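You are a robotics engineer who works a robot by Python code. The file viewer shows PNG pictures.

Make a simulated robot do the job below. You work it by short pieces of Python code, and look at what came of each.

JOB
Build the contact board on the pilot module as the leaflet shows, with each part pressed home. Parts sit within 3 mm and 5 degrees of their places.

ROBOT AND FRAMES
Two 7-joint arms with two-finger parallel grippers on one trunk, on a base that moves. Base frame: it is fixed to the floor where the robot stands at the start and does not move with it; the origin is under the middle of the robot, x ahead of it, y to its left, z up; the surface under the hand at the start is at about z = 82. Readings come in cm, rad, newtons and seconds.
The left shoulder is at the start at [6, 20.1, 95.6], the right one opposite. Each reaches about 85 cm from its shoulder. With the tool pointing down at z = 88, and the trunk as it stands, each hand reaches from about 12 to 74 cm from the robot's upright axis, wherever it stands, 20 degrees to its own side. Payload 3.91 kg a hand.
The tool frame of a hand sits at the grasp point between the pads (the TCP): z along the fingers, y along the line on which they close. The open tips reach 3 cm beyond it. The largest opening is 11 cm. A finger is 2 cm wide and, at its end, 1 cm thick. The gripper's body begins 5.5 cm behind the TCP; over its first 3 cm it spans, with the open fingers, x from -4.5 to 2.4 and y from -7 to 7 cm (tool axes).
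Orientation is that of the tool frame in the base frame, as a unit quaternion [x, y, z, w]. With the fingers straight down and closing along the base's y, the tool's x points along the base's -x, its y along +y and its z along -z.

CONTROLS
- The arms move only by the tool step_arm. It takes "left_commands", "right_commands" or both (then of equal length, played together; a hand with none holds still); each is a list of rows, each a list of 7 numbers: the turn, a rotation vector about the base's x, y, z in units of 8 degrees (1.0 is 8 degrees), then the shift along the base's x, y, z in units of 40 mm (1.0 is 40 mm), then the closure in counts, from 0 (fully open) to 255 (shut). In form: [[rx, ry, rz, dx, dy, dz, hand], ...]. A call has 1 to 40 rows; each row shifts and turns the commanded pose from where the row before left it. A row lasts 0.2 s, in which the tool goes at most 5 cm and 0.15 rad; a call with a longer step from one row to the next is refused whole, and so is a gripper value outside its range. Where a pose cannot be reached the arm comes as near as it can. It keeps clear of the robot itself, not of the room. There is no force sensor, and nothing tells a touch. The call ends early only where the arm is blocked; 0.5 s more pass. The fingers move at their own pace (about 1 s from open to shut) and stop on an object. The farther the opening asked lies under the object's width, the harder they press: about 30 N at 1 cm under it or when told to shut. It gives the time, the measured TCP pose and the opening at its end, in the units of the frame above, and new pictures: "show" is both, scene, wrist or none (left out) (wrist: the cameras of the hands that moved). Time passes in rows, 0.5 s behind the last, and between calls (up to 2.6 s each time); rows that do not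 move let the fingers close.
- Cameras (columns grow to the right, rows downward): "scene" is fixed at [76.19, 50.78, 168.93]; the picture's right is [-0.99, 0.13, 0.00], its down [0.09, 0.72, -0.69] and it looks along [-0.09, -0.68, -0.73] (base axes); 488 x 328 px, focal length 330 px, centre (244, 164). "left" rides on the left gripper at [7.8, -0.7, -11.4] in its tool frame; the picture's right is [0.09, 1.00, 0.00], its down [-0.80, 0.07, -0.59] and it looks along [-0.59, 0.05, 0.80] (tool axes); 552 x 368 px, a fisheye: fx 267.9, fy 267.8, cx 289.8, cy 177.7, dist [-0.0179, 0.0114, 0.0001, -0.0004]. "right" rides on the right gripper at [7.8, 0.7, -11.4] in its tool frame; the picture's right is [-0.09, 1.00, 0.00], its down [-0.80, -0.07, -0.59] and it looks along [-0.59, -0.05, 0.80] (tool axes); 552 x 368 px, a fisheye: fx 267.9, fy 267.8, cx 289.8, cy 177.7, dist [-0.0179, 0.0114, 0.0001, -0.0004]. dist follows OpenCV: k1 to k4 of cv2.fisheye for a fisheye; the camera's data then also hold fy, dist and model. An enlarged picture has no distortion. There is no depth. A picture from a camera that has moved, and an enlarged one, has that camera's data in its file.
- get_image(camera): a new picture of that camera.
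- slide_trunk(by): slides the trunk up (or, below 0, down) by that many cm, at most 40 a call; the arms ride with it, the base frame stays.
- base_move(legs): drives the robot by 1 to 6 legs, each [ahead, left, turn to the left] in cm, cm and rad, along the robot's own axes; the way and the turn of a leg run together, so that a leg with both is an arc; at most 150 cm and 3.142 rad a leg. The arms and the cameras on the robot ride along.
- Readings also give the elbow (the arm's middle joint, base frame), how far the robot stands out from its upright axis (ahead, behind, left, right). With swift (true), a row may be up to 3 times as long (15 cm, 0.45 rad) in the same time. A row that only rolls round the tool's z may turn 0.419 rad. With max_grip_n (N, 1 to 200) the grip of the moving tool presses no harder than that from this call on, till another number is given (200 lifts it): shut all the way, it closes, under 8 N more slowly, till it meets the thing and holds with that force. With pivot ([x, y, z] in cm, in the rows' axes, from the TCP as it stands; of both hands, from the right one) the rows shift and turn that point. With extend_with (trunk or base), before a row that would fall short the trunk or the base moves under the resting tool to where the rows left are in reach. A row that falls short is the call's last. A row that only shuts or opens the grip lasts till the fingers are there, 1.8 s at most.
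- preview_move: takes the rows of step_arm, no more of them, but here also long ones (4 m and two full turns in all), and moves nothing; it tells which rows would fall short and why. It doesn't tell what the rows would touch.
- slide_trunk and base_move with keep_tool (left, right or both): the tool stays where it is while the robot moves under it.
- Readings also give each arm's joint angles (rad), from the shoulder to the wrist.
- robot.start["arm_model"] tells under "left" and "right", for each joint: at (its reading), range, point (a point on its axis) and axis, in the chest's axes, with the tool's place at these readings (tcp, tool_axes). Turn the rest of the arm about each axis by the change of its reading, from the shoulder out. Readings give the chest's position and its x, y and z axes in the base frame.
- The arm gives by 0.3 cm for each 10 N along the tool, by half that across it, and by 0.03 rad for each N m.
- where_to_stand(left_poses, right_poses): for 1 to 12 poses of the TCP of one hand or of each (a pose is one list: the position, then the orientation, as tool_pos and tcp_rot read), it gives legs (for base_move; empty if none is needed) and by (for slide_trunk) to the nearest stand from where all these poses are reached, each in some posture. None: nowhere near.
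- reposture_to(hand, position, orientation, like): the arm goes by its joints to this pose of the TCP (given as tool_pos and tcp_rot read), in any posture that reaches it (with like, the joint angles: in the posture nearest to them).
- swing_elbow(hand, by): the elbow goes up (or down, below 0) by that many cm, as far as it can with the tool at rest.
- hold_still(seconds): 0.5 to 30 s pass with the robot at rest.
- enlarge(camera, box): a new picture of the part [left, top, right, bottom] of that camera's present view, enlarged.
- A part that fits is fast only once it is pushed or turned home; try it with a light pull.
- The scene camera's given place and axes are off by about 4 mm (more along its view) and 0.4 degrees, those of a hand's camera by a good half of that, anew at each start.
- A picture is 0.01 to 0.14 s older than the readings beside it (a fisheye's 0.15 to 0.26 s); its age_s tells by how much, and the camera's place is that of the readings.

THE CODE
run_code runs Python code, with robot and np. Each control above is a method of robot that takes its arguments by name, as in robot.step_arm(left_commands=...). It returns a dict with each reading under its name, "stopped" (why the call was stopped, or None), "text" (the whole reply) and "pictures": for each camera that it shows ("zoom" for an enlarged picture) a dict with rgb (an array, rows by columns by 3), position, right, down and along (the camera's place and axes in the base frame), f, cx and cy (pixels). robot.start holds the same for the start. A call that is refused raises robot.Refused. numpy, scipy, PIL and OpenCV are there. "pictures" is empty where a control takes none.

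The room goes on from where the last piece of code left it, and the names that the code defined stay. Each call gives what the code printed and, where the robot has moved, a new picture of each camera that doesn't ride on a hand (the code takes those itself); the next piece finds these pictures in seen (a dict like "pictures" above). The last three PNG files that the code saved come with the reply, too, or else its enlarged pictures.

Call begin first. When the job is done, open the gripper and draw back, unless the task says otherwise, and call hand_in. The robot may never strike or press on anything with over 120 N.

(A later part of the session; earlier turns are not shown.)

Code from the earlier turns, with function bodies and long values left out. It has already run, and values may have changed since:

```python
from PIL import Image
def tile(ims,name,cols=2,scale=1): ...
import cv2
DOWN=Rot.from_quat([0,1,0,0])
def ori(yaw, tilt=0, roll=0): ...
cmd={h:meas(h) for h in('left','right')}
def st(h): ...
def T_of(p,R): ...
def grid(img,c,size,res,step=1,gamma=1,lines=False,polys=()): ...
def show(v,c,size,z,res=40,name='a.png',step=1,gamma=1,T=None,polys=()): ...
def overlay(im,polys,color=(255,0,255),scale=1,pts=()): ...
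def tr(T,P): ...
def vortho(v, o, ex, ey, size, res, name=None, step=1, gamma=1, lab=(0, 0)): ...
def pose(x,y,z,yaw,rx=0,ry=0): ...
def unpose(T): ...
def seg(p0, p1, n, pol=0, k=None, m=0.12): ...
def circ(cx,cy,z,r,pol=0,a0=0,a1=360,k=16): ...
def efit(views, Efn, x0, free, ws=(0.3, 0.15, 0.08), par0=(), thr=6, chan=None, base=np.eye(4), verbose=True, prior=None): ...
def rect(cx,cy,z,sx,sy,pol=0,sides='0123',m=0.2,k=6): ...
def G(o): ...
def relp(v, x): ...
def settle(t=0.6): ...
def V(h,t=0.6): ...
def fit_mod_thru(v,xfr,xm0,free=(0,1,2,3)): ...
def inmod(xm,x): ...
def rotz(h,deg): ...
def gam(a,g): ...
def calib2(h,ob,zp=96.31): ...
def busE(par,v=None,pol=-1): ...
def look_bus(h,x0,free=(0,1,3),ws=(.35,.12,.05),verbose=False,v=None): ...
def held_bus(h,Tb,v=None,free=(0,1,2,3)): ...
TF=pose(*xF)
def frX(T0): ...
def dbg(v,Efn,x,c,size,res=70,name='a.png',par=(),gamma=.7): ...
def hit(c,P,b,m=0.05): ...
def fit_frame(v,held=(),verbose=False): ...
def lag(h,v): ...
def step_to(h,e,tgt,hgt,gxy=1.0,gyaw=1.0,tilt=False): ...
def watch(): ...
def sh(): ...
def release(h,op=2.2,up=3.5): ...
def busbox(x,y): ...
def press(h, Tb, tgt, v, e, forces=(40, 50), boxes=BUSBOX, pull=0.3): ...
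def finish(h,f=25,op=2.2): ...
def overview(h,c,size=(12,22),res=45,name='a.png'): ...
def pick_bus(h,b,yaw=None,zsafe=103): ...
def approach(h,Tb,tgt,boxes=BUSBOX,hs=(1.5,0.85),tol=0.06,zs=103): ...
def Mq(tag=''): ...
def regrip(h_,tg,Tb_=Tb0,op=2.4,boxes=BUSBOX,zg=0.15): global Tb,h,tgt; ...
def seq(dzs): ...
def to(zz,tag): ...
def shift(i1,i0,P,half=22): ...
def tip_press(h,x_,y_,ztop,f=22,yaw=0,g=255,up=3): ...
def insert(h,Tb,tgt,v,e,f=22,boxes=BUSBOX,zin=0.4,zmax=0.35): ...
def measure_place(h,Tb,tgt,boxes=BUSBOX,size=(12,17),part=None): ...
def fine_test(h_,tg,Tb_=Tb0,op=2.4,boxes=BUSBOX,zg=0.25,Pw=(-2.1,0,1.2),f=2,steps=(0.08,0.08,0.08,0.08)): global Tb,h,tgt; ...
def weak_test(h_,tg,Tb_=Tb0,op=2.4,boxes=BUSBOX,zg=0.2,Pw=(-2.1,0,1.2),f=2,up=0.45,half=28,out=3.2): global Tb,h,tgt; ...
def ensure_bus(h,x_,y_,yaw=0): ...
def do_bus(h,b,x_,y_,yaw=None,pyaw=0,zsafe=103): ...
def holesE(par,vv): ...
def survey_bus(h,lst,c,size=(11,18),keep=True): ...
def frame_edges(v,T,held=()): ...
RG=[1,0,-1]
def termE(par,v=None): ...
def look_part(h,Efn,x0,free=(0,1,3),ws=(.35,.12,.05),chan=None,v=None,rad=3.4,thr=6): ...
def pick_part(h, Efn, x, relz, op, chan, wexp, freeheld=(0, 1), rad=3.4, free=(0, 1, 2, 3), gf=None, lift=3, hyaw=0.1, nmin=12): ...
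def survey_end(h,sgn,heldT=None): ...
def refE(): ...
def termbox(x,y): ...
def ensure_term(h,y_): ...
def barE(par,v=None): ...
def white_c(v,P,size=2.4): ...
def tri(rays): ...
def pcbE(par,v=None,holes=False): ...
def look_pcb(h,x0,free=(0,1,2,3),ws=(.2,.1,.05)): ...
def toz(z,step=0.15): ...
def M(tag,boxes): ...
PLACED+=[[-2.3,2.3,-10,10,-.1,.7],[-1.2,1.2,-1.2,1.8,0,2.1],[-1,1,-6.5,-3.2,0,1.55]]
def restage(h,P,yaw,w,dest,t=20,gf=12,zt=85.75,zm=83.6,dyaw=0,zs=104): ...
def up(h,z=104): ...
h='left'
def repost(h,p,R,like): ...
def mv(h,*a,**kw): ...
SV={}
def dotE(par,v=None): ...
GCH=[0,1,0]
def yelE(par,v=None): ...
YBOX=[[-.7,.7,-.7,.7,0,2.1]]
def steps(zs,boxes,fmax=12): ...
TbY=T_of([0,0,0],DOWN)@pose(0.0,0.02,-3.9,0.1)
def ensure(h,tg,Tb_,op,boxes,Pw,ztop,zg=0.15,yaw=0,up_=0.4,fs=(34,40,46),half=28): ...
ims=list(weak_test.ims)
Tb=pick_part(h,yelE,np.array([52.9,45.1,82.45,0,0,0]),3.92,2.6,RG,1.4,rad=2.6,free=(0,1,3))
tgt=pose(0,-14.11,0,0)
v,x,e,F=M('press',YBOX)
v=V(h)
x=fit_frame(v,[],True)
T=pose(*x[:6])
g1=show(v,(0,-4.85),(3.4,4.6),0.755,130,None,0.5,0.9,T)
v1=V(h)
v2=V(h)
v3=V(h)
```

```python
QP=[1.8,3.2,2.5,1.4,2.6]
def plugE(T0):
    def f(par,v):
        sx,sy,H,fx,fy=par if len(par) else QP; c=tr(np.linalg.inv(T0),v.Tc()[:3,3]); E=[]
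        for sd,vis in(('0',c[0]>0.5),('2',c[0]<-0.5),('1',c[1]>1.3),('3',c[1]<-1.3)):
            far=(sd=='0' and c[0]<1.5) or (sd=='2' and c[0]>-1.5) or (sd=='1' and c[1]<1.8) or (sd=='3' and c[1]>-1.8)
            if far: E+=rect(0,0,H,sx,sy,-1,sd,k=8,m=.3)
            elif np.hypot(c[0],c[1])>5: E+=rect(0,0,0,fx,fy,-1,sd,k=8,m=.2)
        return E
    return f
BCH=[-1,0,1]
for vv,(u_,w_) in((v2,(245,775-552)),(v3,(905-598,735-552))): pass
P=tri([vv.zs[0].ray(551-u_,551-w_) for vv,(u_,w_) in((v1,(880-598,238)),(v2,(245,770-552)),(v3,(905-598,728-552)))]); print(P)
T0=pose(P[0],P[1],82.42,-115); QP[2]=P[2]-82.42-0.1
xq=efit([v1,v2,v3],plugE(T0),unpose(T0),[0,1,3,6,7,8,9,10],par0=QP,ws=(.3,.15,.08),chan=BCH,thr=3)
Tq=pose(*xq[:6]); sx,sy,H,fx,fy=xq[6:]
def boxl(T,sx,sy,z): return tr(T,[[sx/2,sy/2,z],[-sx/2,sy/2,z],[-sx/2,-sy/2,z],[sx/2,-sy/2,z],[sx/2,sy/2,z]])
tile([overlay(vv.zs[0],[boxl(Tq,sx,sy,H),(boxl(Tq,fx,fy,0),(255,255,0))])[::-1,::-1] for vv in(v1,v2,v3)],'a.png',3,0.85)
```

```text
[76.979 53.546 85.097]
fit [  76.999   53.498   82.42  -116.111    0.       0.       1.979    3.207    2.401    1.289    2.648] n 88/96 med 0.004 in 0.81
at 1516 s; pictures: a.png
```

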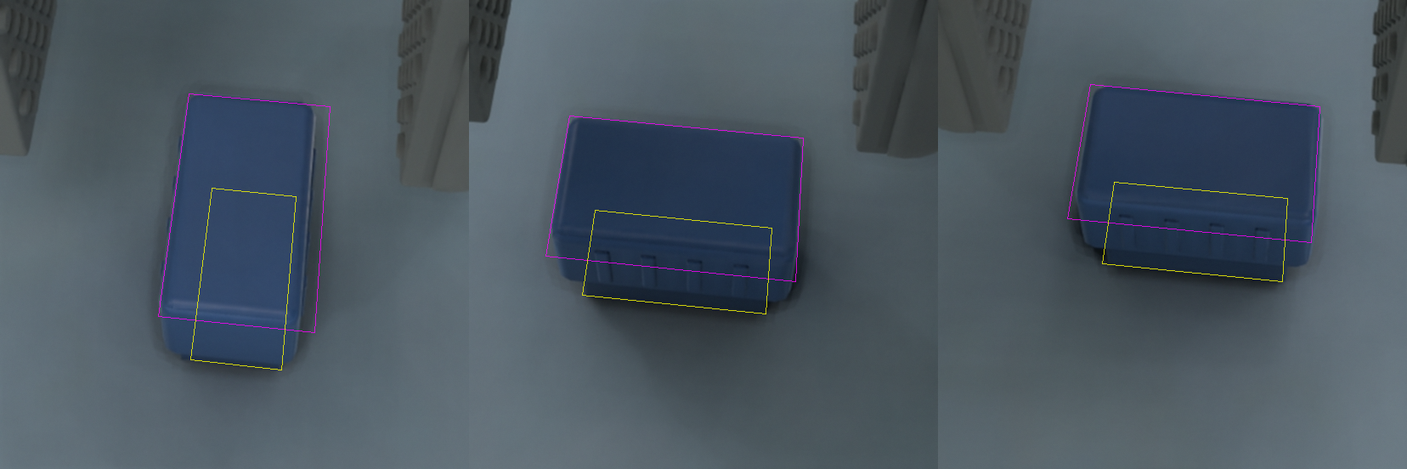

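```python
QP=[1.8,3.2,2.55,1.4,2.6]; ims=[]
for vv in(v1,v2,v3):
    xq=efit([vv],plugE(T0),[77,53.5,82.42,-116],[0,1,3,8]+([6] if vv is v1 else [7]),par0=QP,ws=(.3,.15,.08),chan=BCH,thr=3)
    Tq=pose(*xq[:6]); sx,sy,H,fx,fy=xq[6:]; ims.append(overlay(vv.zs[0],[boxl(Tq,sx,sy,H),(boxl(Tq,fx,fy,0),(255,255,0))])[::-1,::-1])
tile([gam(i,.75) for i in ims],'a.png',3,0.85)
```

```text
fit [  77.022   53.601   82.42  -115.861    0.       0.       1.764    3.2      2.469    1.4      2.6  ] n 32/32 med 0.002 in 0.91
fit [  77.032   53.547   82.42  -115.96     0.       0.       1.8      3.191    2.463    1.4      2.6  ] n 32/32 med 0.000 in 1.00
fit [  76.925   53.479   82.42  -115.999    0.       0.       1.8      3.181    2.486    1.4      2.6  ] n 32/32 med 0.000 in 1.00
at 1516 s; pictures: a.png
```

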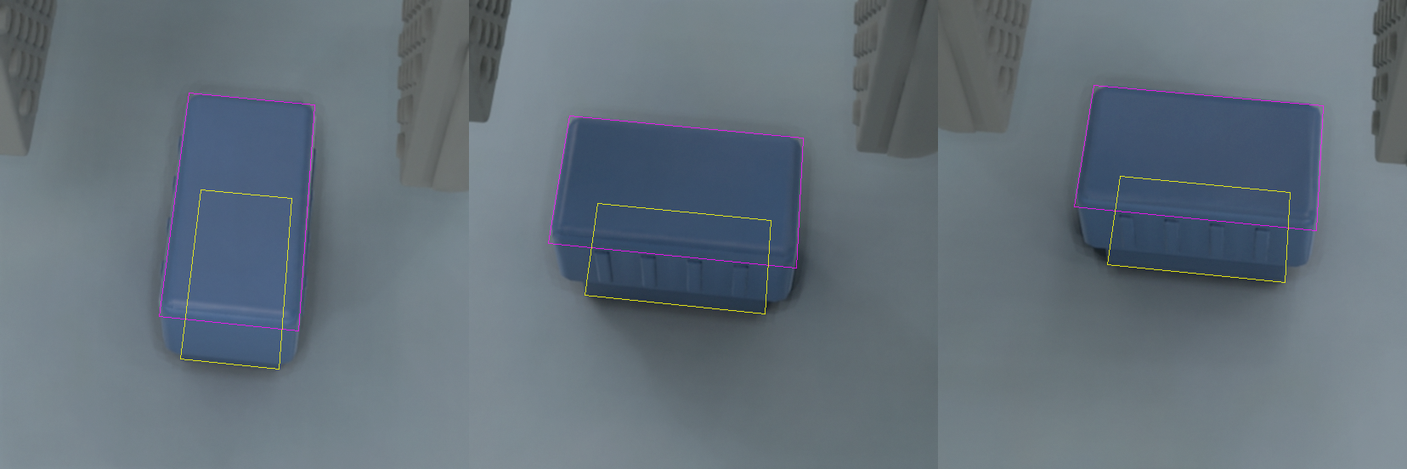

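```python
def plE(par,v=None):
    E=seg([1.595,-.9,2.47],[1.595,.9,2.47],[1,0,0],-1,10,.3)+seg([-1.3,-.7,0],[-1.3,.7,0],[-1,0,0],-1,5,.2)
    for s in(1,-1): E+=seg([-1.6,s*.885,2.47],[1.6,s*.885,2.47],[0,s,0],-1,12,.25)
    return E
QBOX=[[-1.3,1.3,-.7,.7,0,1],[-1.6,1.6,-.95,.95,.9,2.6]]
mv(h,[77.0,53.55,90.3],ori(-26),g=G(3.6),quiet=True)
Tb=pick_part(h,plE,np.array([77,53.55,82.42,-26,0,0]),4.06,3.1,BCH,1.9,rad=3.0,free=(0,1,3),nmin=10)
g0=overlay(pick_part.v.zs[0],[boxl(pose(*pick_part.x[:6]),3.19,1.77,2.47),(boxl(pose(*pick_part.x[:6]),2.6,1.4,0),(255,255,0))])[::-1,::-1]
mv(h,[68,46,104.5],ori(-60),quiet=True)
tgt=pose(0.01,-4.82,0.755,-90)
v,x,e=approach(h,Tb,tgt,QBOX,hs=(1.7,1.05),tol=0.045,zs=105.5)
v.zat(tr(TF,[0,-4.8,2]),32)
tile([gam(g0,.75),show(v,(0,-4.8),(4,6),1.55,130,None,0.5,0.75,pose(*x[:6]))],'a.png',2)
```

```text
seen [ 77.08   53.547  82.42  -26.06 ] [39.    39.     0.003  0.949]
pre [ 77.171  53.55   82.42  -26.039] [-0.003  0.    -3.998 -0.313  0.007  0.258]
held 1.71 [-0.055  0.043 -3.997  0.1  ] [16.    39.     0.007  1.   ]
h 1.7 e [-0.068 -0.015  1.665 -0.034  0.085  0.077] frame [56.977  2.122 96.363 -0.859] [131.   312.     0.01   0.92] lag 0.01
h 1.05 e [ 0.037 -0.015  1.064 -0.034  0.074  0.218] frame [57.087  2.216 96.37  -0.795] [123.   308.     0.01   0.88] lag 0.03
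at 1539 s; pictures: scene, a.png
```

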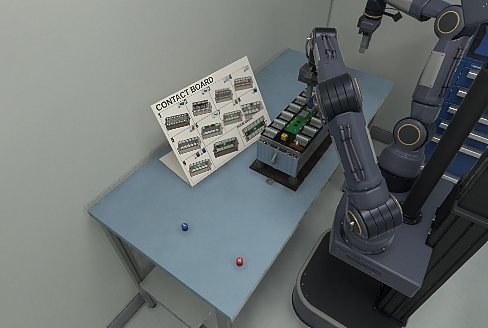

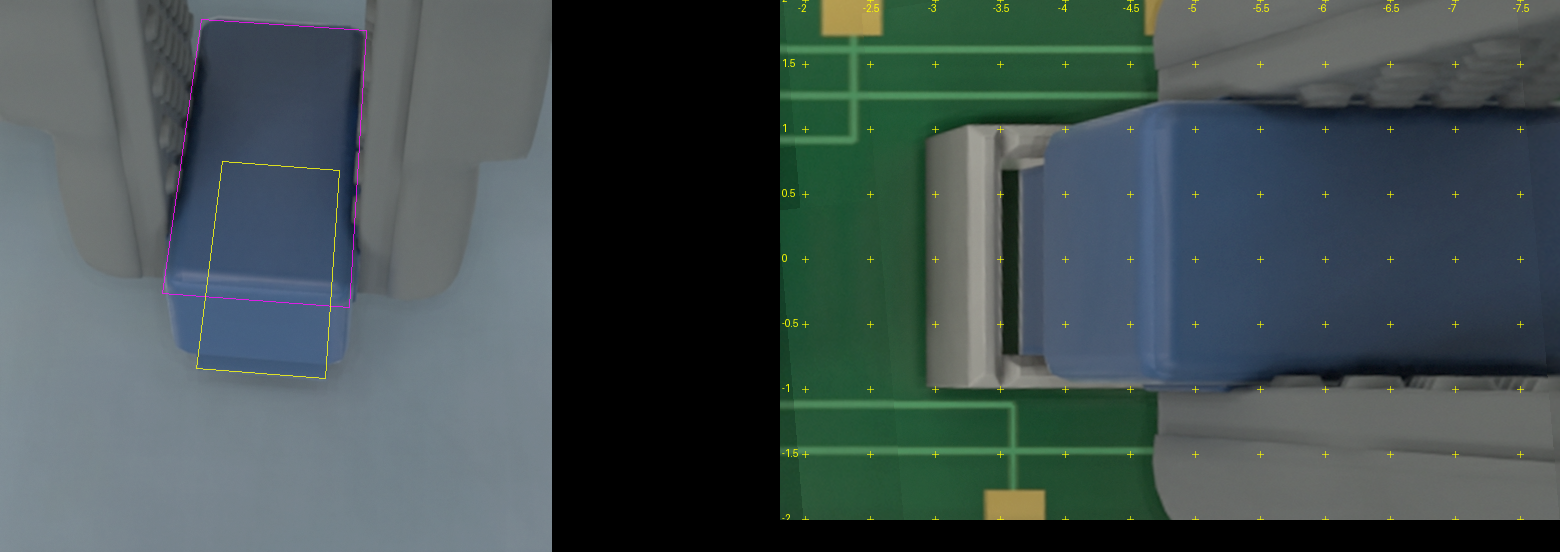

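```python
step_to(h,e,tgt,e[2],gxy=.7); off=e[2]-cmd[h][0][2]
v,x,e,F=steps((0.7,0.5,0.3,0.1,-0.1,-0.3,-0.5),QBOX,16)
v.zat(tr(TF,[0,-4.8,2]),32); show(v,(0,-4.8),(4,6),1.55,100,'a.png',0.5,0.75,pose(*x[:6]));
```

```text
0.7 e [-0.052 -0.002  0.653 -0.046  0.147  0.078] F -2 119
   0.5 e [-0.021  0.057  0.442 -0.039  0.13   0.165] F -2 118
   0.3 e [-0.063  0.032  0.224 -0.033  0.173  0.015] F -3 118
   0.1 e [-0.056  0.     0.134 -0.026  0.154  0.12 ] F 1 119
   -0.1 e [-0.009  0.04   0.156 -0.019  0.149 -0.114] F 9 118
   -0.3 e [-0.007  0.04   0.153 -0.029  0.166 -0.116] F 15 116
   -0.5 e [-0.007  0.04   0.15  -0.016  0.204 -0.076] F 22 117
at 1548 s; pictures: scene, a.png
```

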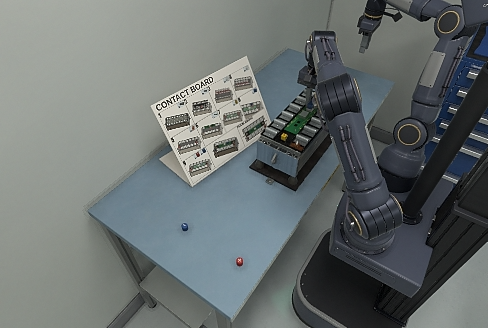

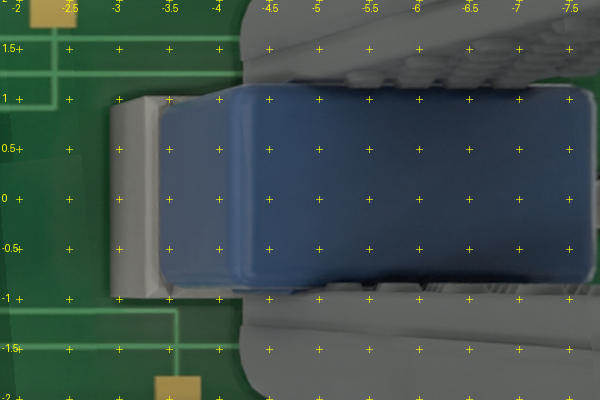

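```python
toz(-0.7); v,x,e,F=M('press',QBOX); toz(e[2]-0.1)
TbQ=T_of([0,0,0],DOWN)@pose(0.0,0.03,-4.0,0.1)
mv(h,g=G(3.0),quiet=True,hold=1); mv(h,d=[0,0,0.15],quiet=True); PLACED.append([-.95,.95,-6.4,-3.2,0,3.4])
ensure(h,pose(0.01,-4.82,0.87,-90),TbQ,3.0,QBOX,(-1.5,0,2.55),3.45,zg=0.1,yaw=-90,fs=(34,40)); ims=list(weak_test.ims)
up(h,106)
# look at both studs
gs=[]
for s in(1,-1):
    mv(h,tr(TF,[1.0,14.7*s+0.68,9.0]),ori(-0.8),g=0,quiet=True)
    v=V(h); v.cover(tr(TF,[-2.5,10*s,0]),(11,13),96.5,(2,2)); v.zat(tr(TF,[-5.06,14.7*s,1.5]),40); x=fit_frame(v,[],True); T=pose(*x[:6]); SV[s]=(v,T)
    print(tr(np.linalg.inv(T),v.Tc()[:3,3])); gs.append(show(v,(-5.06,14.7*s),(3,3),1.55,184,None,0.25,0.9,T))
tile([gam(i,.7) for i in ims]+gs,'a.png',2,0.9)
```

```text
press e [-0.006  0.043  0.147 -0.004  0.221 -0.043] F 28 118
weak test [ 0.  -4.8] open 1.78 rise 0.29 shift [-0.139 -0.007  0.99 ] pred -0.143 -> FAST
fit [57.16   2.08  96.319 -0.852  0.     0.   ] n 95/265 med 0.008 in 0.95
[-6.851 15.146 20.381]
fit [57.107  2.303 96.281 -0.78   0.     0.   ] n 85/263 med 0.009 in 0.95
[ -6.825 -14.403  20.49 ]
at 1571 s; pictures: scene, a.png
```

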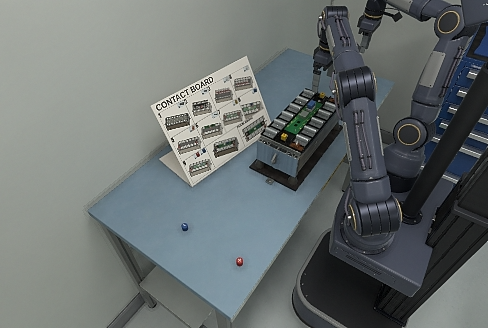

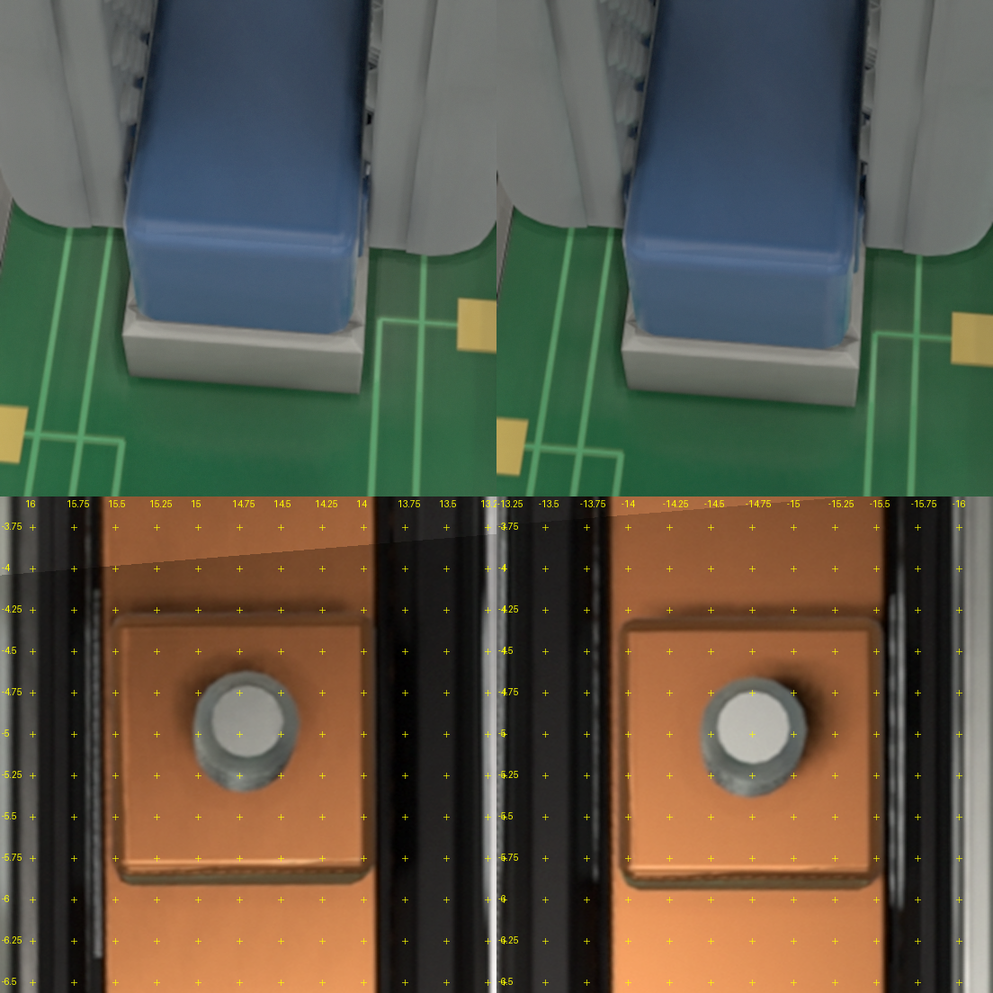

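```python
mv(h,[55,20,107],g=G(3.6),quiet=True); mv(h,[49,54,104],ori(80),quiet=True); mv(h,[48.9,54,89.5],quiet=True)
v1=V(h); v1.zat([48.9,54,83.5],34)
mv(h,R=ori(-95),rv=np.array([0,0,np.radians(-175)]),quiet=True); v2=V(h); v2.zat([48.9,54,83.5],34)
def cen(v,z):
    o=v.ortho([48.9,54],(3,3),z,100); m=(o[...,1]>0.72*o[...,0])&(o[...,0]>o[...,2]*0.98)&(o[...,1]>0.8*np.percentile(o[...,1],95))
    n,lab,stt,c=cv2.connectedComponentsWithStats(m.astype(np.uint8)); ks=[i for i in range(1,n) if 3500<stt[i,4]<9000]; i=ks[0]
    return np.array([48.9+1.5-(c[i][1]+.5)/100,54+1.5-(c[i][0]+.5)/100,z])
rs=[]
for vv in(v1,v2):
    q=cen(vv,84.3); o=vv.Tc()[:3,3]; rs.append((o,(q-o)/np.linalg.norm(q-o)))
P=tri(rs); print(P)
q=cen(v2,P[2]); Tc_=pose(q[0],q[1],P[2],-95); print(tr(np.linalg.inv(Tc_),v2.Tc()[:3,3]))
tile([show(v2,(-0.4,0),(3.4,2.6),0,160,None,0.5,0.8,Tc_),show(v2,(0.4,0),(3.4,2.6),82.45-P[2],160,None,0.5,0.8,Tc_)],'a.png')
```

```text
[48.799 53.991 84.315]
[-8.076 -0.833 16.67 ]
at 1585 s; pictures: scene, a.png
```

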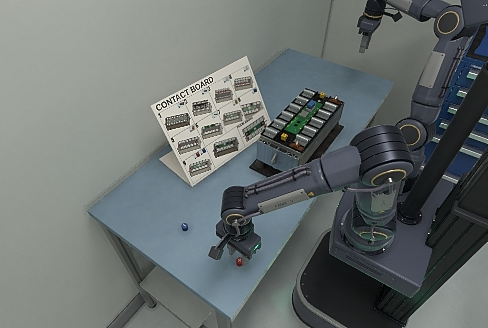

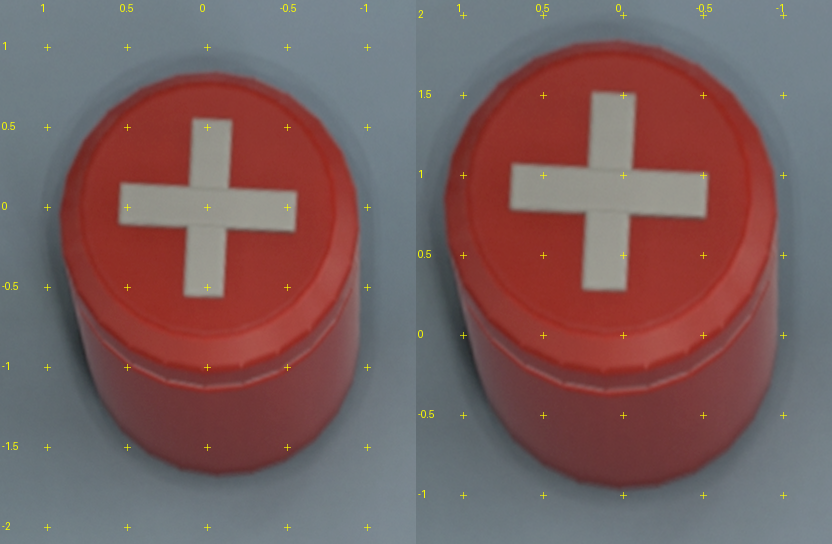

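```python
def capE(plus):
    def f(par,v=None):
        H=1.87; a,w=0.555,0.125; E=[]
        for s in(1,-1):
            E+=rect(0,s*0.35,H,2*w,.4,-1,'02',k=3,m=.06) if plus else rect(0,s*0.27,H,2*w,.5,-1,'02',k=4,m=.08)
            E+=seg([-w,s*a,H],[w,s*a,H],[0,s,0],-1,2,.1)
            if plus: E+=rect(s*.35,0,H,.4,2*w,-1,'13',k=3,m=.06)+seg([s*a,-w,H],[s*a,w,H],[s,0,0],-1,2,.1)
        return E+circ(0,0,0,0.945,+1,135,225,9)+circ(0,0,1.7,0.94,+1,-45,45,9)
    return f
CAPBOX=[[-.95,.95,-.95,.95,0,1.9]]
def pick_cap(h,plus,x0):
    Tb=pick_part(h,capE(plus),np.array(x0,float),3.26,3.1,GCH,1.9,rad=2.6,free=(0,1,3),freeheld=(0,1,3),nmin=18)
    v,x=pick_part.v,pick_part.x
    xx=efit([v],capE(plus),x,[0,1,2,3,5],ws=(.08,.04),chan=GCH,verbose=False); print('free fit',relp(v,xx),np.round(efit.info,3))
    T=pose(*x[:6]); cs=lambda z:tr(T,[[.945*np.cos(a),.945*np.sin(a),z] for a in np.linspace(0,2*np.pi,40)])
    pick_cap.im=overlay(v.zs[0],[cs(0),cs(1.7),boxl(T,.25,1.11,1.87)],(0,255,0))[::-1,::-1]
    return Tb
Tb=pick_cap(h,True,[48.8,54,82.45,-97.6,0,0])
mv(h,[50,45,106],ori(-40),quiet=True)
tgt=pose(-5.09,-14.735,1.52,0)
v,x,e=approach(h,Tb,tgt,CAPBOX,hs=(2.1,1.55),tol=0.04,zs=106)
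v.zat(tr(TF,[-5.1,-14.7,3]),32)
tile([pick_cap.im,show(v,(-5.1,-14.7),(5,4),2.85,110,None,0.5,0.8,pose(*x[:6]))],'a.png',2)
```

```text
seen [ 48.78   53.993  82.45  -97.669] [50.    50.     0.001  1.   ]
pre [ 48.895  54.075  82.45  -97.638] [-0.055  0.044 -3.253  0.315 -0.427  0.23 ]
held 1.81 [-0.062  0.023 -3.253  0.373] [50.    50.     0.002  1.   ]
free fit [-0.02   0.028 -3.332  0.442  0.001  0.174] [50.    50.     0.001  1.   ]
h 2.1 e [ 0.027  0.017  2.111  0.016 -0.086  0.173] frame [57.2    2.285 96.208 -0.787] [ 60.   227.     0.01   0.92] lag -0.06
h 1.55 e [ 0.016  0.007  1.642  0.005 -0.201  0.221] frame [57.193  2.268 96.173 -0.754] [ 58.   227.     0.01   0.95] lag -0.00
at 1608 s; pictures: scene, a.png
```

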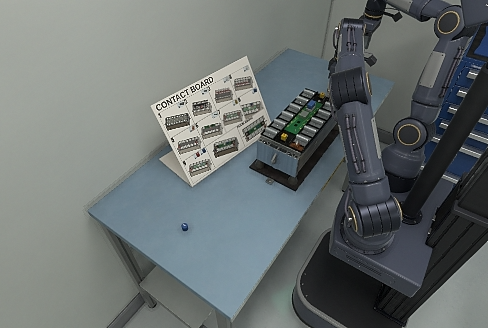

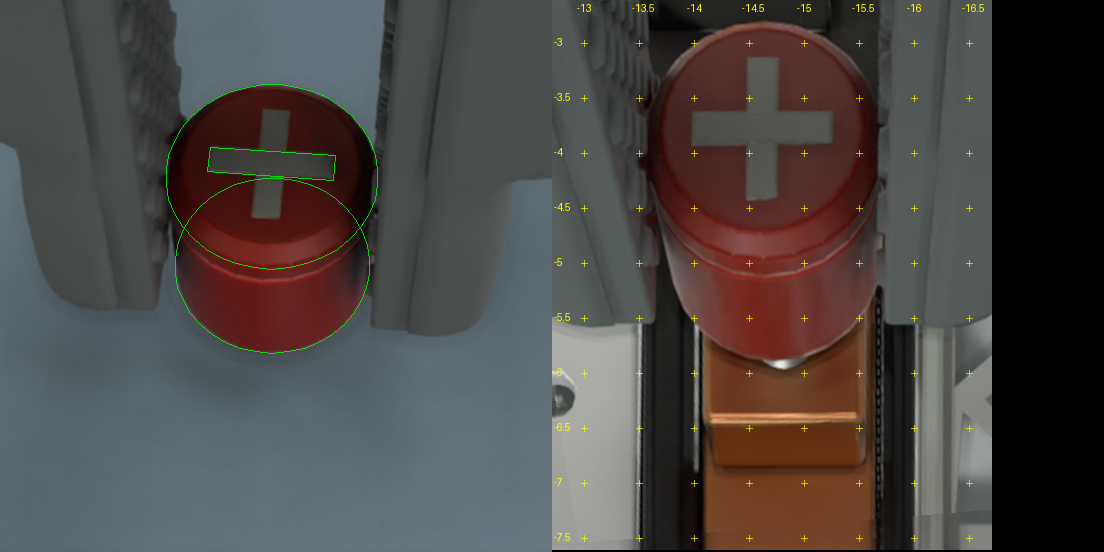

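```python
mv('right',[52,-34,106],ori(60,-20),g=0,quiet=True); mv('right',[52,-27,100.5],ori(90,-60),quiet=True)
vr=V('right'); Pq=tr(TF,[-5.09,-14.73,2.9]); u,w=np.round(vr.full.proj(Pq)); boxq=[u-22,w-22,u+22,w+22]; vr.zbox(boxq)
vortho(vr,Pq,[1,-0.014,0],[0,0,1],(4,4),140,'a.png',0.5,0.8,(0,0));
```

```text
at 1613 s; pictures: scene, a.png
```

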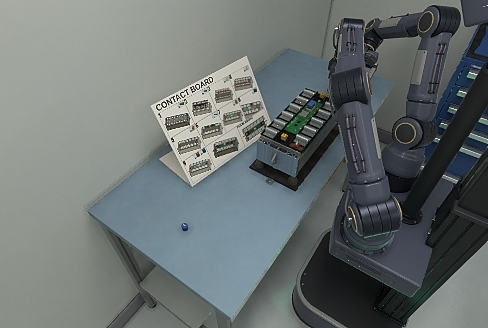

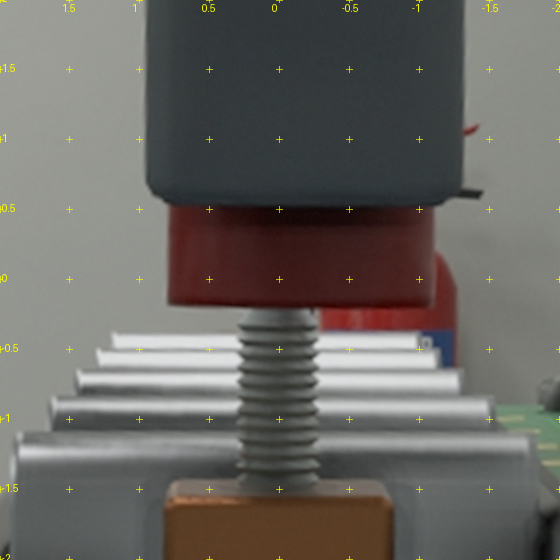

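```python
def side(Pq,ex,cap='red'):
    vr=V(side.h); u,w=np.round(vr.full.proj(Pq)); vr.zbox([u-22,w-22,u+22,w+22])
    ex=np.array(ex,float); ey=np.array([0,0,1.]); T=T_of(Pq,np.array([ey,-ex,np.cross(ey,-ex)]).T)
    o=vr.ortho((0,0),(4,4),0,100,T).astype(float); R_,G_,B_=o[...,0],o[...,1],o[...,2]
    m=((R_>1.9*G_)&(R_>1.9*B_)&(np.abs(G_-B_)<14)) if cap=='red' else ((B_>1.7*R_)&(B_>1.25*G_))
    rows=np.where(m.sum(1)>165)[0]; rb=rows.max(); cols=[np.where(m[r])[0] for r in range(rb-22,rb-8)]
    def run(c):
        s=np.split(c,np.where(np.diff(c)>4)[0]+1); s=max(s,key=len); return s[0],s[-1]
    cc=np.median([run(c) for c in cols],0)
    cu=(R_>1.35*G_)&(G_>1.2*B_); r2=np.where(cu.sum(1)>120)[0]; r2=r2[r2>rb-3]; rt=r2.min(); bb=np.median([run(np.where(cu[r])[0]) for r in range(rt+15,rt+30)],0)
    side.im=grid(o.astype(np.uint8),(0,0),(4,4),100,0.5,0.8)
    dx=(cc.mean()-bb.mean())/100; gap=(rt-rb)/100
    print('side: cap w %.2f block w %.2f  dx %.3f gap %.2f'%((cc[1]-cc[0])/100,(bb[1]-bb[0])/100,dx,gap)); return dx,gap
side.h='right'; EX=[1,-0.014,0]
side(Pq,EX); mv(h,d=[-0.16,0,0.2],quiet=True)
for k in range(4):
    dx,gap=side(Pq,EX); v,x,e,inf=measure_place(h,Tb,tgt,CAPBOX); print(e)
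    if abs(dx)<0.04 and abs(e[1])<0.04: break
    mv(h,d=[-dx*.8,-e[1]*.8,0],quiet=True)
Image.fromarray(side.im).save('a.png')
```

```text
side: cap w 1.77 block w 1.62  dx 0.128 gap 1.37
Traceback (most recent call last):
  File "code116", line 18, in <module>
    dx,gap=side(Pq,EX); v,x,e,inf=measure_place(h,Tb,tgt,CAPBOX); print(e)
           ~~~~^^^^^^^
  File "code116", line 11, in side
    cu=(R_>1.35*G_)&(G_>1.2*B_); r2=np.where(cu.sum(1)>120)[0]; r2=r2[r2>rb-3]; rt=r2.min(); bb=np.median([run(np.where(cu[r])[0]) for r in range(rt+15,rt+30)],0)
                                                                                                           ~~~^^^^^^^^^^^^^^^^^^^^
  File "code116", line 9, in run
    s=np.split(c,np.where(np.diff(c)>4)[0]+1); s=max(s,key=len); return s[0],s[-1]
                                                                        ~^^^
IndexError: index 0 is out of bounds for axis 0 with size 0
at 1614 s; pictures: scene, 4124_zoom.png, 4128_zoom.png
```

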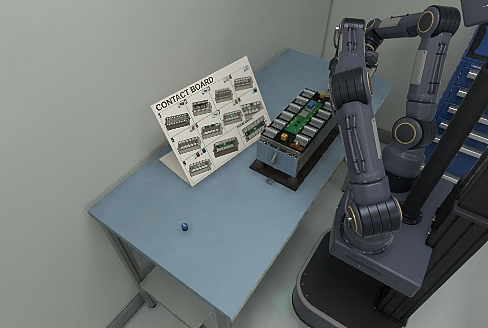

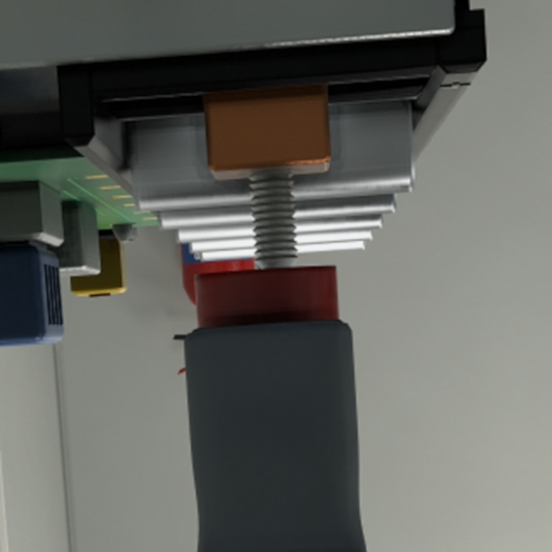

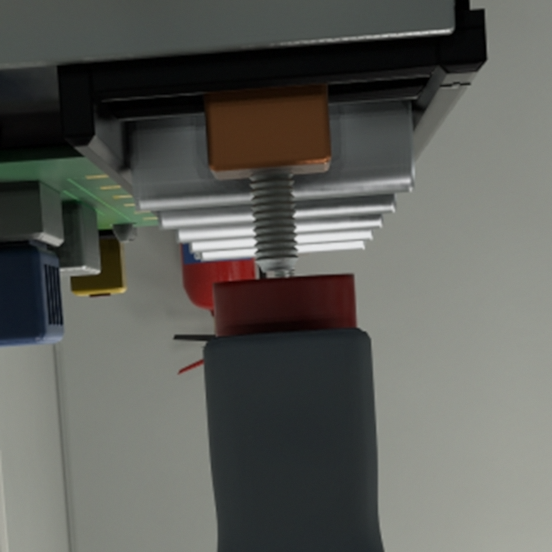

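```python
def side(Pq,ex):
    vr=V(side.h); u,w=np.round(vr.full.proj(Pq)); vr.zbox([u-22,w-22,u+22,w+22])
    return vortho(vr,Pq,ex,[0,0,1],(4,3.4),130,None,0.5,0.8,(0,0))
side.h='right'
mv(h,d=[0.07,0,0],quiet=True); g1=side(Pq,EX); v,x,e,inf=measure_place(h,Tb,tgt,CAPBOX); print(e,lag(h,v))
v.zat(tr(TF,[-5.1,-14.7,3]),32)
tile([g1,show(v,(-5.4,-14.7),(4,3.4),1.64,130,None,0.5,0.8,pose(*x[:6]))],'a.png',2)
```

```text
[-0.067  0.097  1.746  0.041 -0.066  0.174] -0.06882851774560095
at 1616 s; pictures: scene, a.png
```

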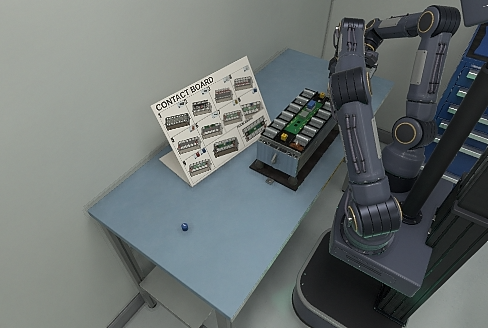

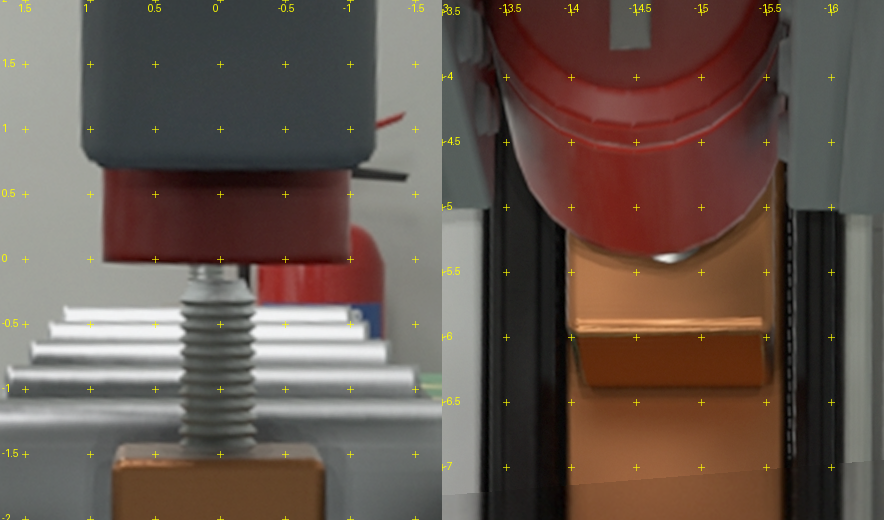

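```python
mv(h,d=[-0.055,-0.085,0],quiet=True); v,x,e,inf=measure_place(h,Tb,tgt,CAPBOX); print(e); off=e[2]-cmd[h][0][2]
v,x,e,F=steps((1.4,1.1,0.8,0.55,0.35,0.15,-0.05,-0.25),CAPBOX,14)
Image.fromarray(side(Pq,EX)).save('a.png')
```

```text
[-0.203 -0.046  1.8   -0.034 -0.136  0.222]
   1.4 e [-0.235 -0.037  1.389  0.037 -0.086  0.151] F -0 56
   1.1 e [-0.197 -0.027  1.005  0.054 -0.12   0.174] F -3 54
   0.8 e [-0.156 -0.049  0.835  0.017 -0.135  0.169] F 1 54
   0.55 e [-0.132 -0.03   0.551  0.043 -0.125  0.218] F 0 53
   0.35 e [-0.181 -0.004  0.384  0.03  -0.139  0.185] F 1 53
   0.15 e [-0.192 -0.032  0.389  0.049 -0.074  0.106] F 8 53
   -0.05 e [-0.184 -0.034  0.361  0.121 -0.036 -0.101] F 14 53
   -0.25 e [-0.179 -0.033  0.358  0.169 -0.11  -0.182] F 20 53
at 1628 s; pictures: scene, a.png
```

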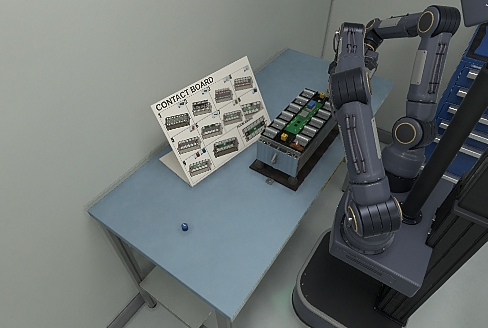

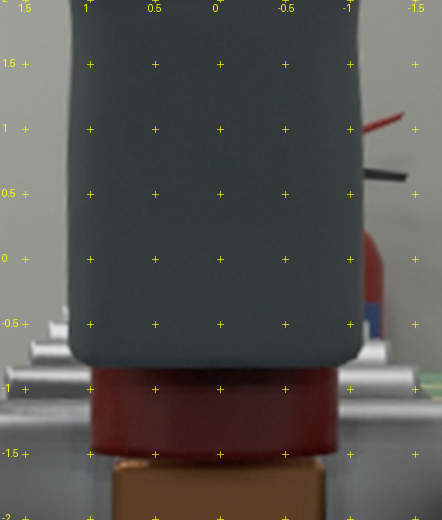

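```python
toz(-0.5); v,x,e,F=M('press',CAPBOX); toz(e[2]-0.1)
TbC=Tb.copy(); tgR=pose(-5.09+e[0],-14.735+e[1],1.52+e[2],0)
mv(h,g=G(3.1),quiet=True,hold=1); mv(h,d=[0,0,0.15],quiet=True); PLACED.append([-6.05,-4.15,-15.7,-13.8,1.5,3.5])
ensure(h,tgR,TbC,3.1,CAPBOX,(0,0,1.87),3.6,zg=0.05,fs=(34,40)); ims=list(weak_test.ims)
tile([gam(i,.8) for i in ims]+[side(Pq,EX)],'a.png',3,0.8)
```

```text
press e [-0.181 -0.04   0.346  0.148 -0.042 -0.091] F 28 53
weak test [ -5.3 -14.8] open 1.89 rise 0.42 shift [-0.254  0.     0.99 ] pred -0.252 -> FAST
at 1642 s; pictures: scene, a.png
```

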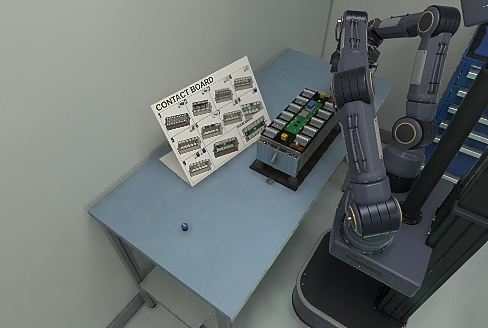

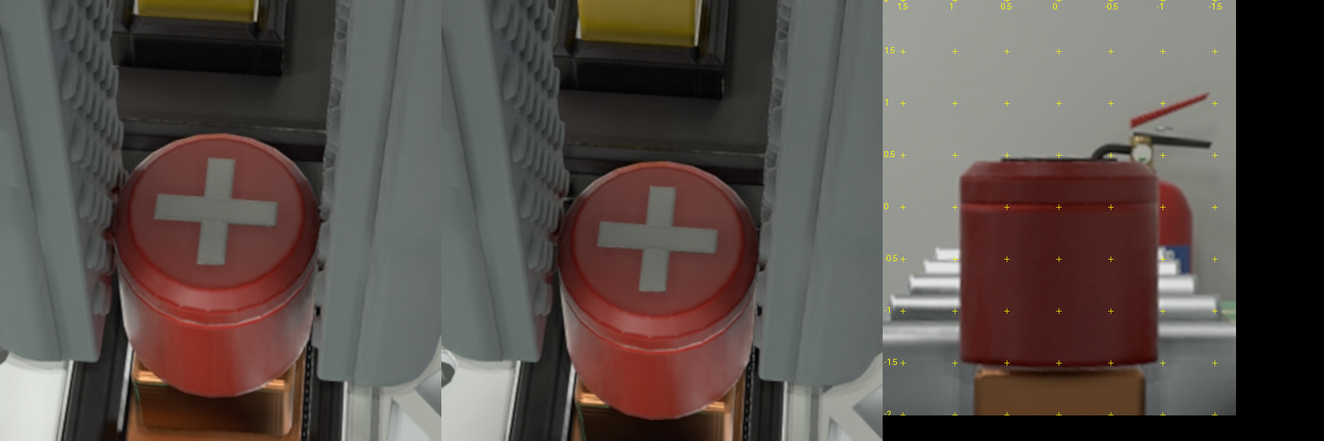

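```python
up(h,107); mv(h,[55,20,107],g=G(3.6),quiet=True); mv(h,[66,52,104],ori(-92),quiet=True); mv(h,[68.9,54.1,89.5],quiet=True)
v=V(h); v.zat([68.9,54.1,83.5],34)
o=v.ortho([68.9,54.1],(3,3),84.33,100).astype(float); m=(o[...,0]>0.8*o[...,2])&(o[...,0]>0.75*np.percentile(o[...,0],97))&(o[...,0]>0.95*o[...,1])
n,lab,stt,c=cv2.connectedComponentsWithStats(m.astype(np.uint8)); i=[i for i in range(1,n) if 1800<stt[i,4]<4500][0]
q=[68.9+1.5-(c[i][1]+.5)/100,54.1+1.5-(c[i][0]+.5)/100]; print(q)
Tb=pick_cap(h,False,[q[0],q[1],82.45,-92,0,0])
mv(h,[62,45,106.5],ori(-40),quiet=True)
mv('right',[52.5,-27,106],quiet=True); mv('right',tr(TF,[-4.4,-15,8.2]),ori(89.2,-60),quiet=True)
tgt=pose(-5.055-0.12,14.73,1.52+0.3,0)
v,x,e=approach(h,Tb,tgt,CAPBOX,hs=(2.3,1.75),tol=0.04,zs=106.5)
v.zat(tr(TF,[-5.1,14.7,3]),32); Pq=tr(TF,[-5.055,14.73,2.9])
def side(Pq,ex,hb=22):
    vr=V(side.h); u,w=np.round(vr.full.proj(Pq)); vr.zbox([u-hb,w-hb,u+hb,w+hb]); side.c=tr(np.linalg.inv(TF),vr.Tc()[:3,3])
    return vortho(vr,Pq,ex,[0,0,1],(4,3.4),130,None,0.5,0.8,(0,0))
side.h='right'
tile([pick_cap.im[16:536,55:497],show(v,(-5.4,14.7),(4,3.4),1.64,130,None,0.5,0.8,pose(*x[:6])),side(Pq,EX,18)],'a.png',3); print(side.c)
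```

```text
[np.float64(69.22273358348968), np.float64(54.04948780487805)]
seen [ 69.222  54.06   82.45  -92.254] [38.    38.     0.008  1.   ]
pre [ 69.232  54.105  82.45  -91.138] [ 0.028 -0.057 -3.261 -0.446  0.3   -0.106]
held 1.83 [ 0.066  0.025 -3.261 -0.7  ] [38.    38.     0.006  1.   ]
free fit [ 0.144  0.035 -3.426 -0.462 -0.003  0.651] [38.    38.     0.002  1.   ]
h 2.3 e [ 0.024  0.008  2.267 -0.243  0.025  0.096] frame [57.166  2.212 96.39  -0.846] [ 91.   239.     0.01   0.95] lag 0.08
h 1.75 e [-0.015  0.039  1.714  0.228 -0.097  0.098] frame [57.165  2.183 96.362 -0.773] [ 75.   236.     0.01   0.95] lag 0.04
[ -5.073 -28.457   7.42 ]
at 1677 s; pictures: scene, a.png
```

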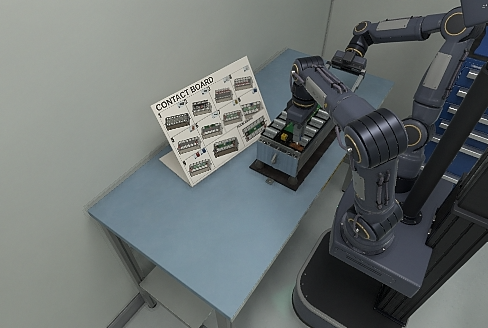

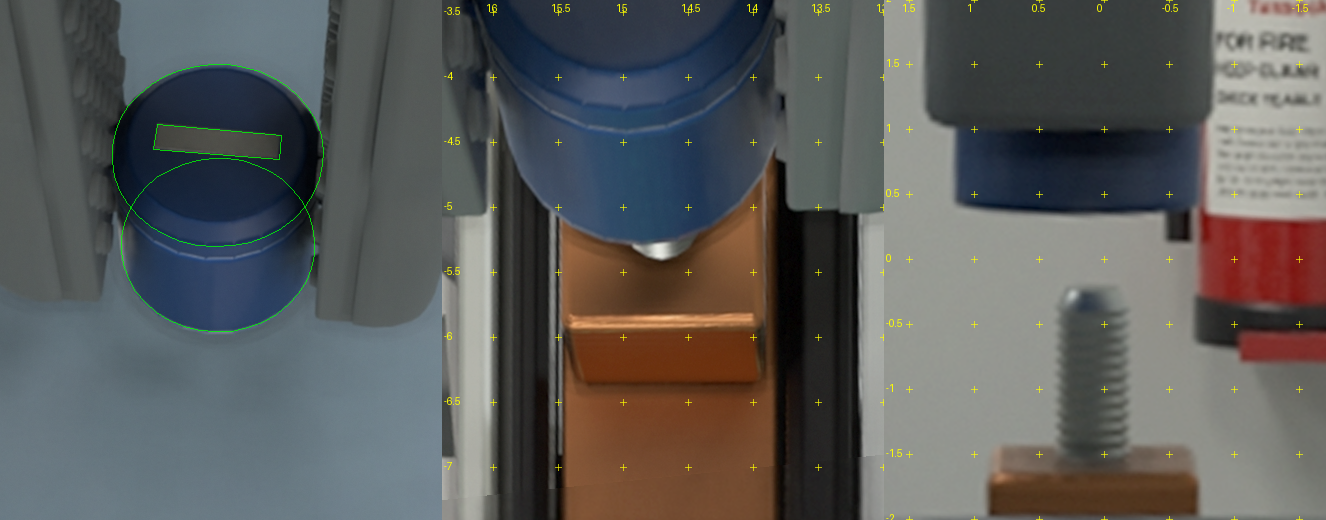

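```python
tgt=pose(-5.055-0.01,14.72,1.52+0.3-0.27,0)
for k in range(4):
    v,x,e,inf=measure_place(h,Tb,tgt,CAPBOX); print(e)
    if k and np.abs(e[:2]).max()<.04: break
    step_to(h,e,tgt,1.55,gxy=.8)
v.zat(tr(TF,[-5.1,14.7,3]),32)
tile([show(v,(-5.4,14.7),(4,3.4),1.55,130,None,0.5,0.8,pose(*x[:6])),side(Pq,EX,18)],'a.png',2)
```

```text
[-0.121  0.053  1.987  0.229 -0.097  0.097]
[ 0.072  0.024  1.466  0.203 -0.127  0.062]
[-0.009 -0.041  1.578  0.19  -0.106  0.073]
[-0.012 -0.04   1.579  0.202 -0.104  0.072]
at 1682 s; pictures: scene, a.png
```

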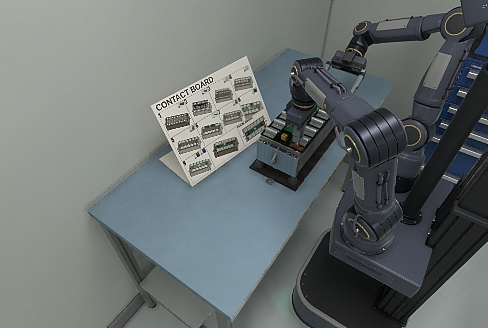

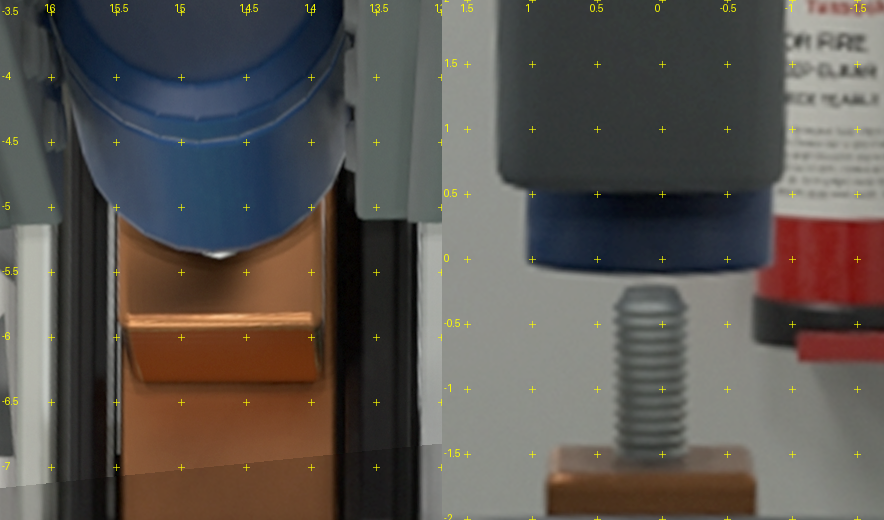

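```python
mv(h,d=[0,0.035,0],quiet=True); off=e[2]-cmd[h][0][2]
v,x,e,F=steps((1.15,0.8,0.45,0.15,-0.1,-0.3),CAPBOX,10); assert e[2]<0.3
toz(e[2]-0.85); v,x,e,F=M('press',CAPBOX); toz(e[2]-0.1)
TbB=Tb.copy(); tgB=pose(tgt[0,3]+e[0],tgt[1,3]+e[1],tgt[2,3]+e[2],0)
mv(h,g=G(3.1),quiet=True,hold=1); mv(h,d=[0,0,0.15],quiet=True); PLACED.append([-6.0,-4.1,13.8,15.7,1.5,3.5])
ensure(h,tgB,TbB,3.1,CAPBOX,(0,0.3,1.87),3.6,zg=0.05,fs=(34,40)); ims=list(weak_test.ims)
tile([gam(i,.8) for i in ims]+[side(Pq,EX,18)],'a.png',3,0.8)
```

```text
1.15 e [-0.09   0.032  1.134  0.223 -0.046  0.106] F -1 66
   0.8 e [-0.051  0.036  0.72   0.218 -0.108  0.08 ] F -3 66
   0.45 e [-0.081  0.016  0.341  0.172 -0.114  0.085] F -4 66
   0.15 e [ 0.022  0.089  0.081  0.223 -0.084  0.17 ] F -2 67
   -0.1 e [ 0.009  0.075  0.027  0.261 -0.049 -0.072] F 4 66
   -0.3 e [-0.001  0.003  0.053  0.248 -0.122 -0.169] F 12 63
   press e [ 0.004  0.003  0.022  0.261 -0.238 -0.427] F 27 65
weak test [-5.1 14.7] open 1.86 rise 0.32 shift [-0.197 -0.007  0.99 ] pred -0.205 -> FAST
at 1707 s; pictures: scene, a.png
```

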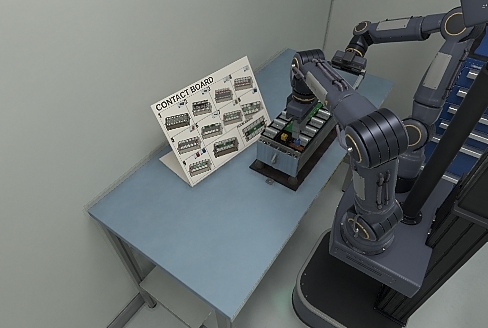

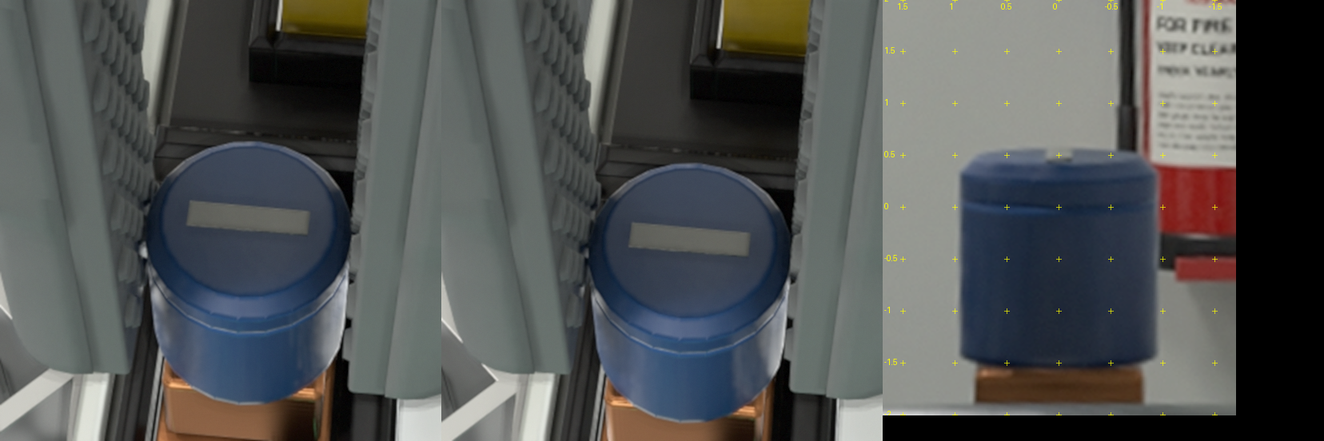

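```python
settle(); st('left'); st('right')
mv('right',[52,-28,108],ori(60,-30),quiet=True); mv('right',[50,-36,108],ori(0,0),quiet=True)
h='left'; up(h,108); mv(h,tr(TF,[0.5,0.7,15]),ori(-0.8,0),g=0,quiet=True); mv(h,tr(TF,[0.5,0.7,15]),ori(-0.8,5),quiet=True)
v=V(h); v.cover(tr(TF,[0,0,0]),(17,35),96.6,(2,4)); x=fit_frame(v,[],True); T=pose(*x[:6]); vfin,Tfin=v,T
print(tr(np.linalg.inv(T),v.Tc()[:3,3]))
show(v,(0,0),(18,37),0.4,40,'a.png',2,0.8,T);
```

```text
left pos [ 52.19  16.97 105.06] yaw -0.13 zax [-0.001 -0.003 -1.   ] open 3.05 err [-0.36  0.44  0.14] rerr [-0.18  0.17  0.01] q [-0.333, 0.176, 0.319, 1.686, -0.328, 1.511, 0.703]
right pos [ 52.42 -12.85 104.53] yaw 89.05 zax [ 0.015  0.865 -0.502] open 11.01 err [-0.07 -0.14  0.02] rerr [-0.14 -0.1  -0.15] q [0.145, 0.028, -0.202, 1.852, 0.66, 1.531, -2.028]
fit [57.158  2.064 96.298 -0.763  0.     0.   ] n 298/325 med 0.009 in 0.93
[-6.284  0.488 27.111]
at 1716 s; pictures: scene, a.png
```

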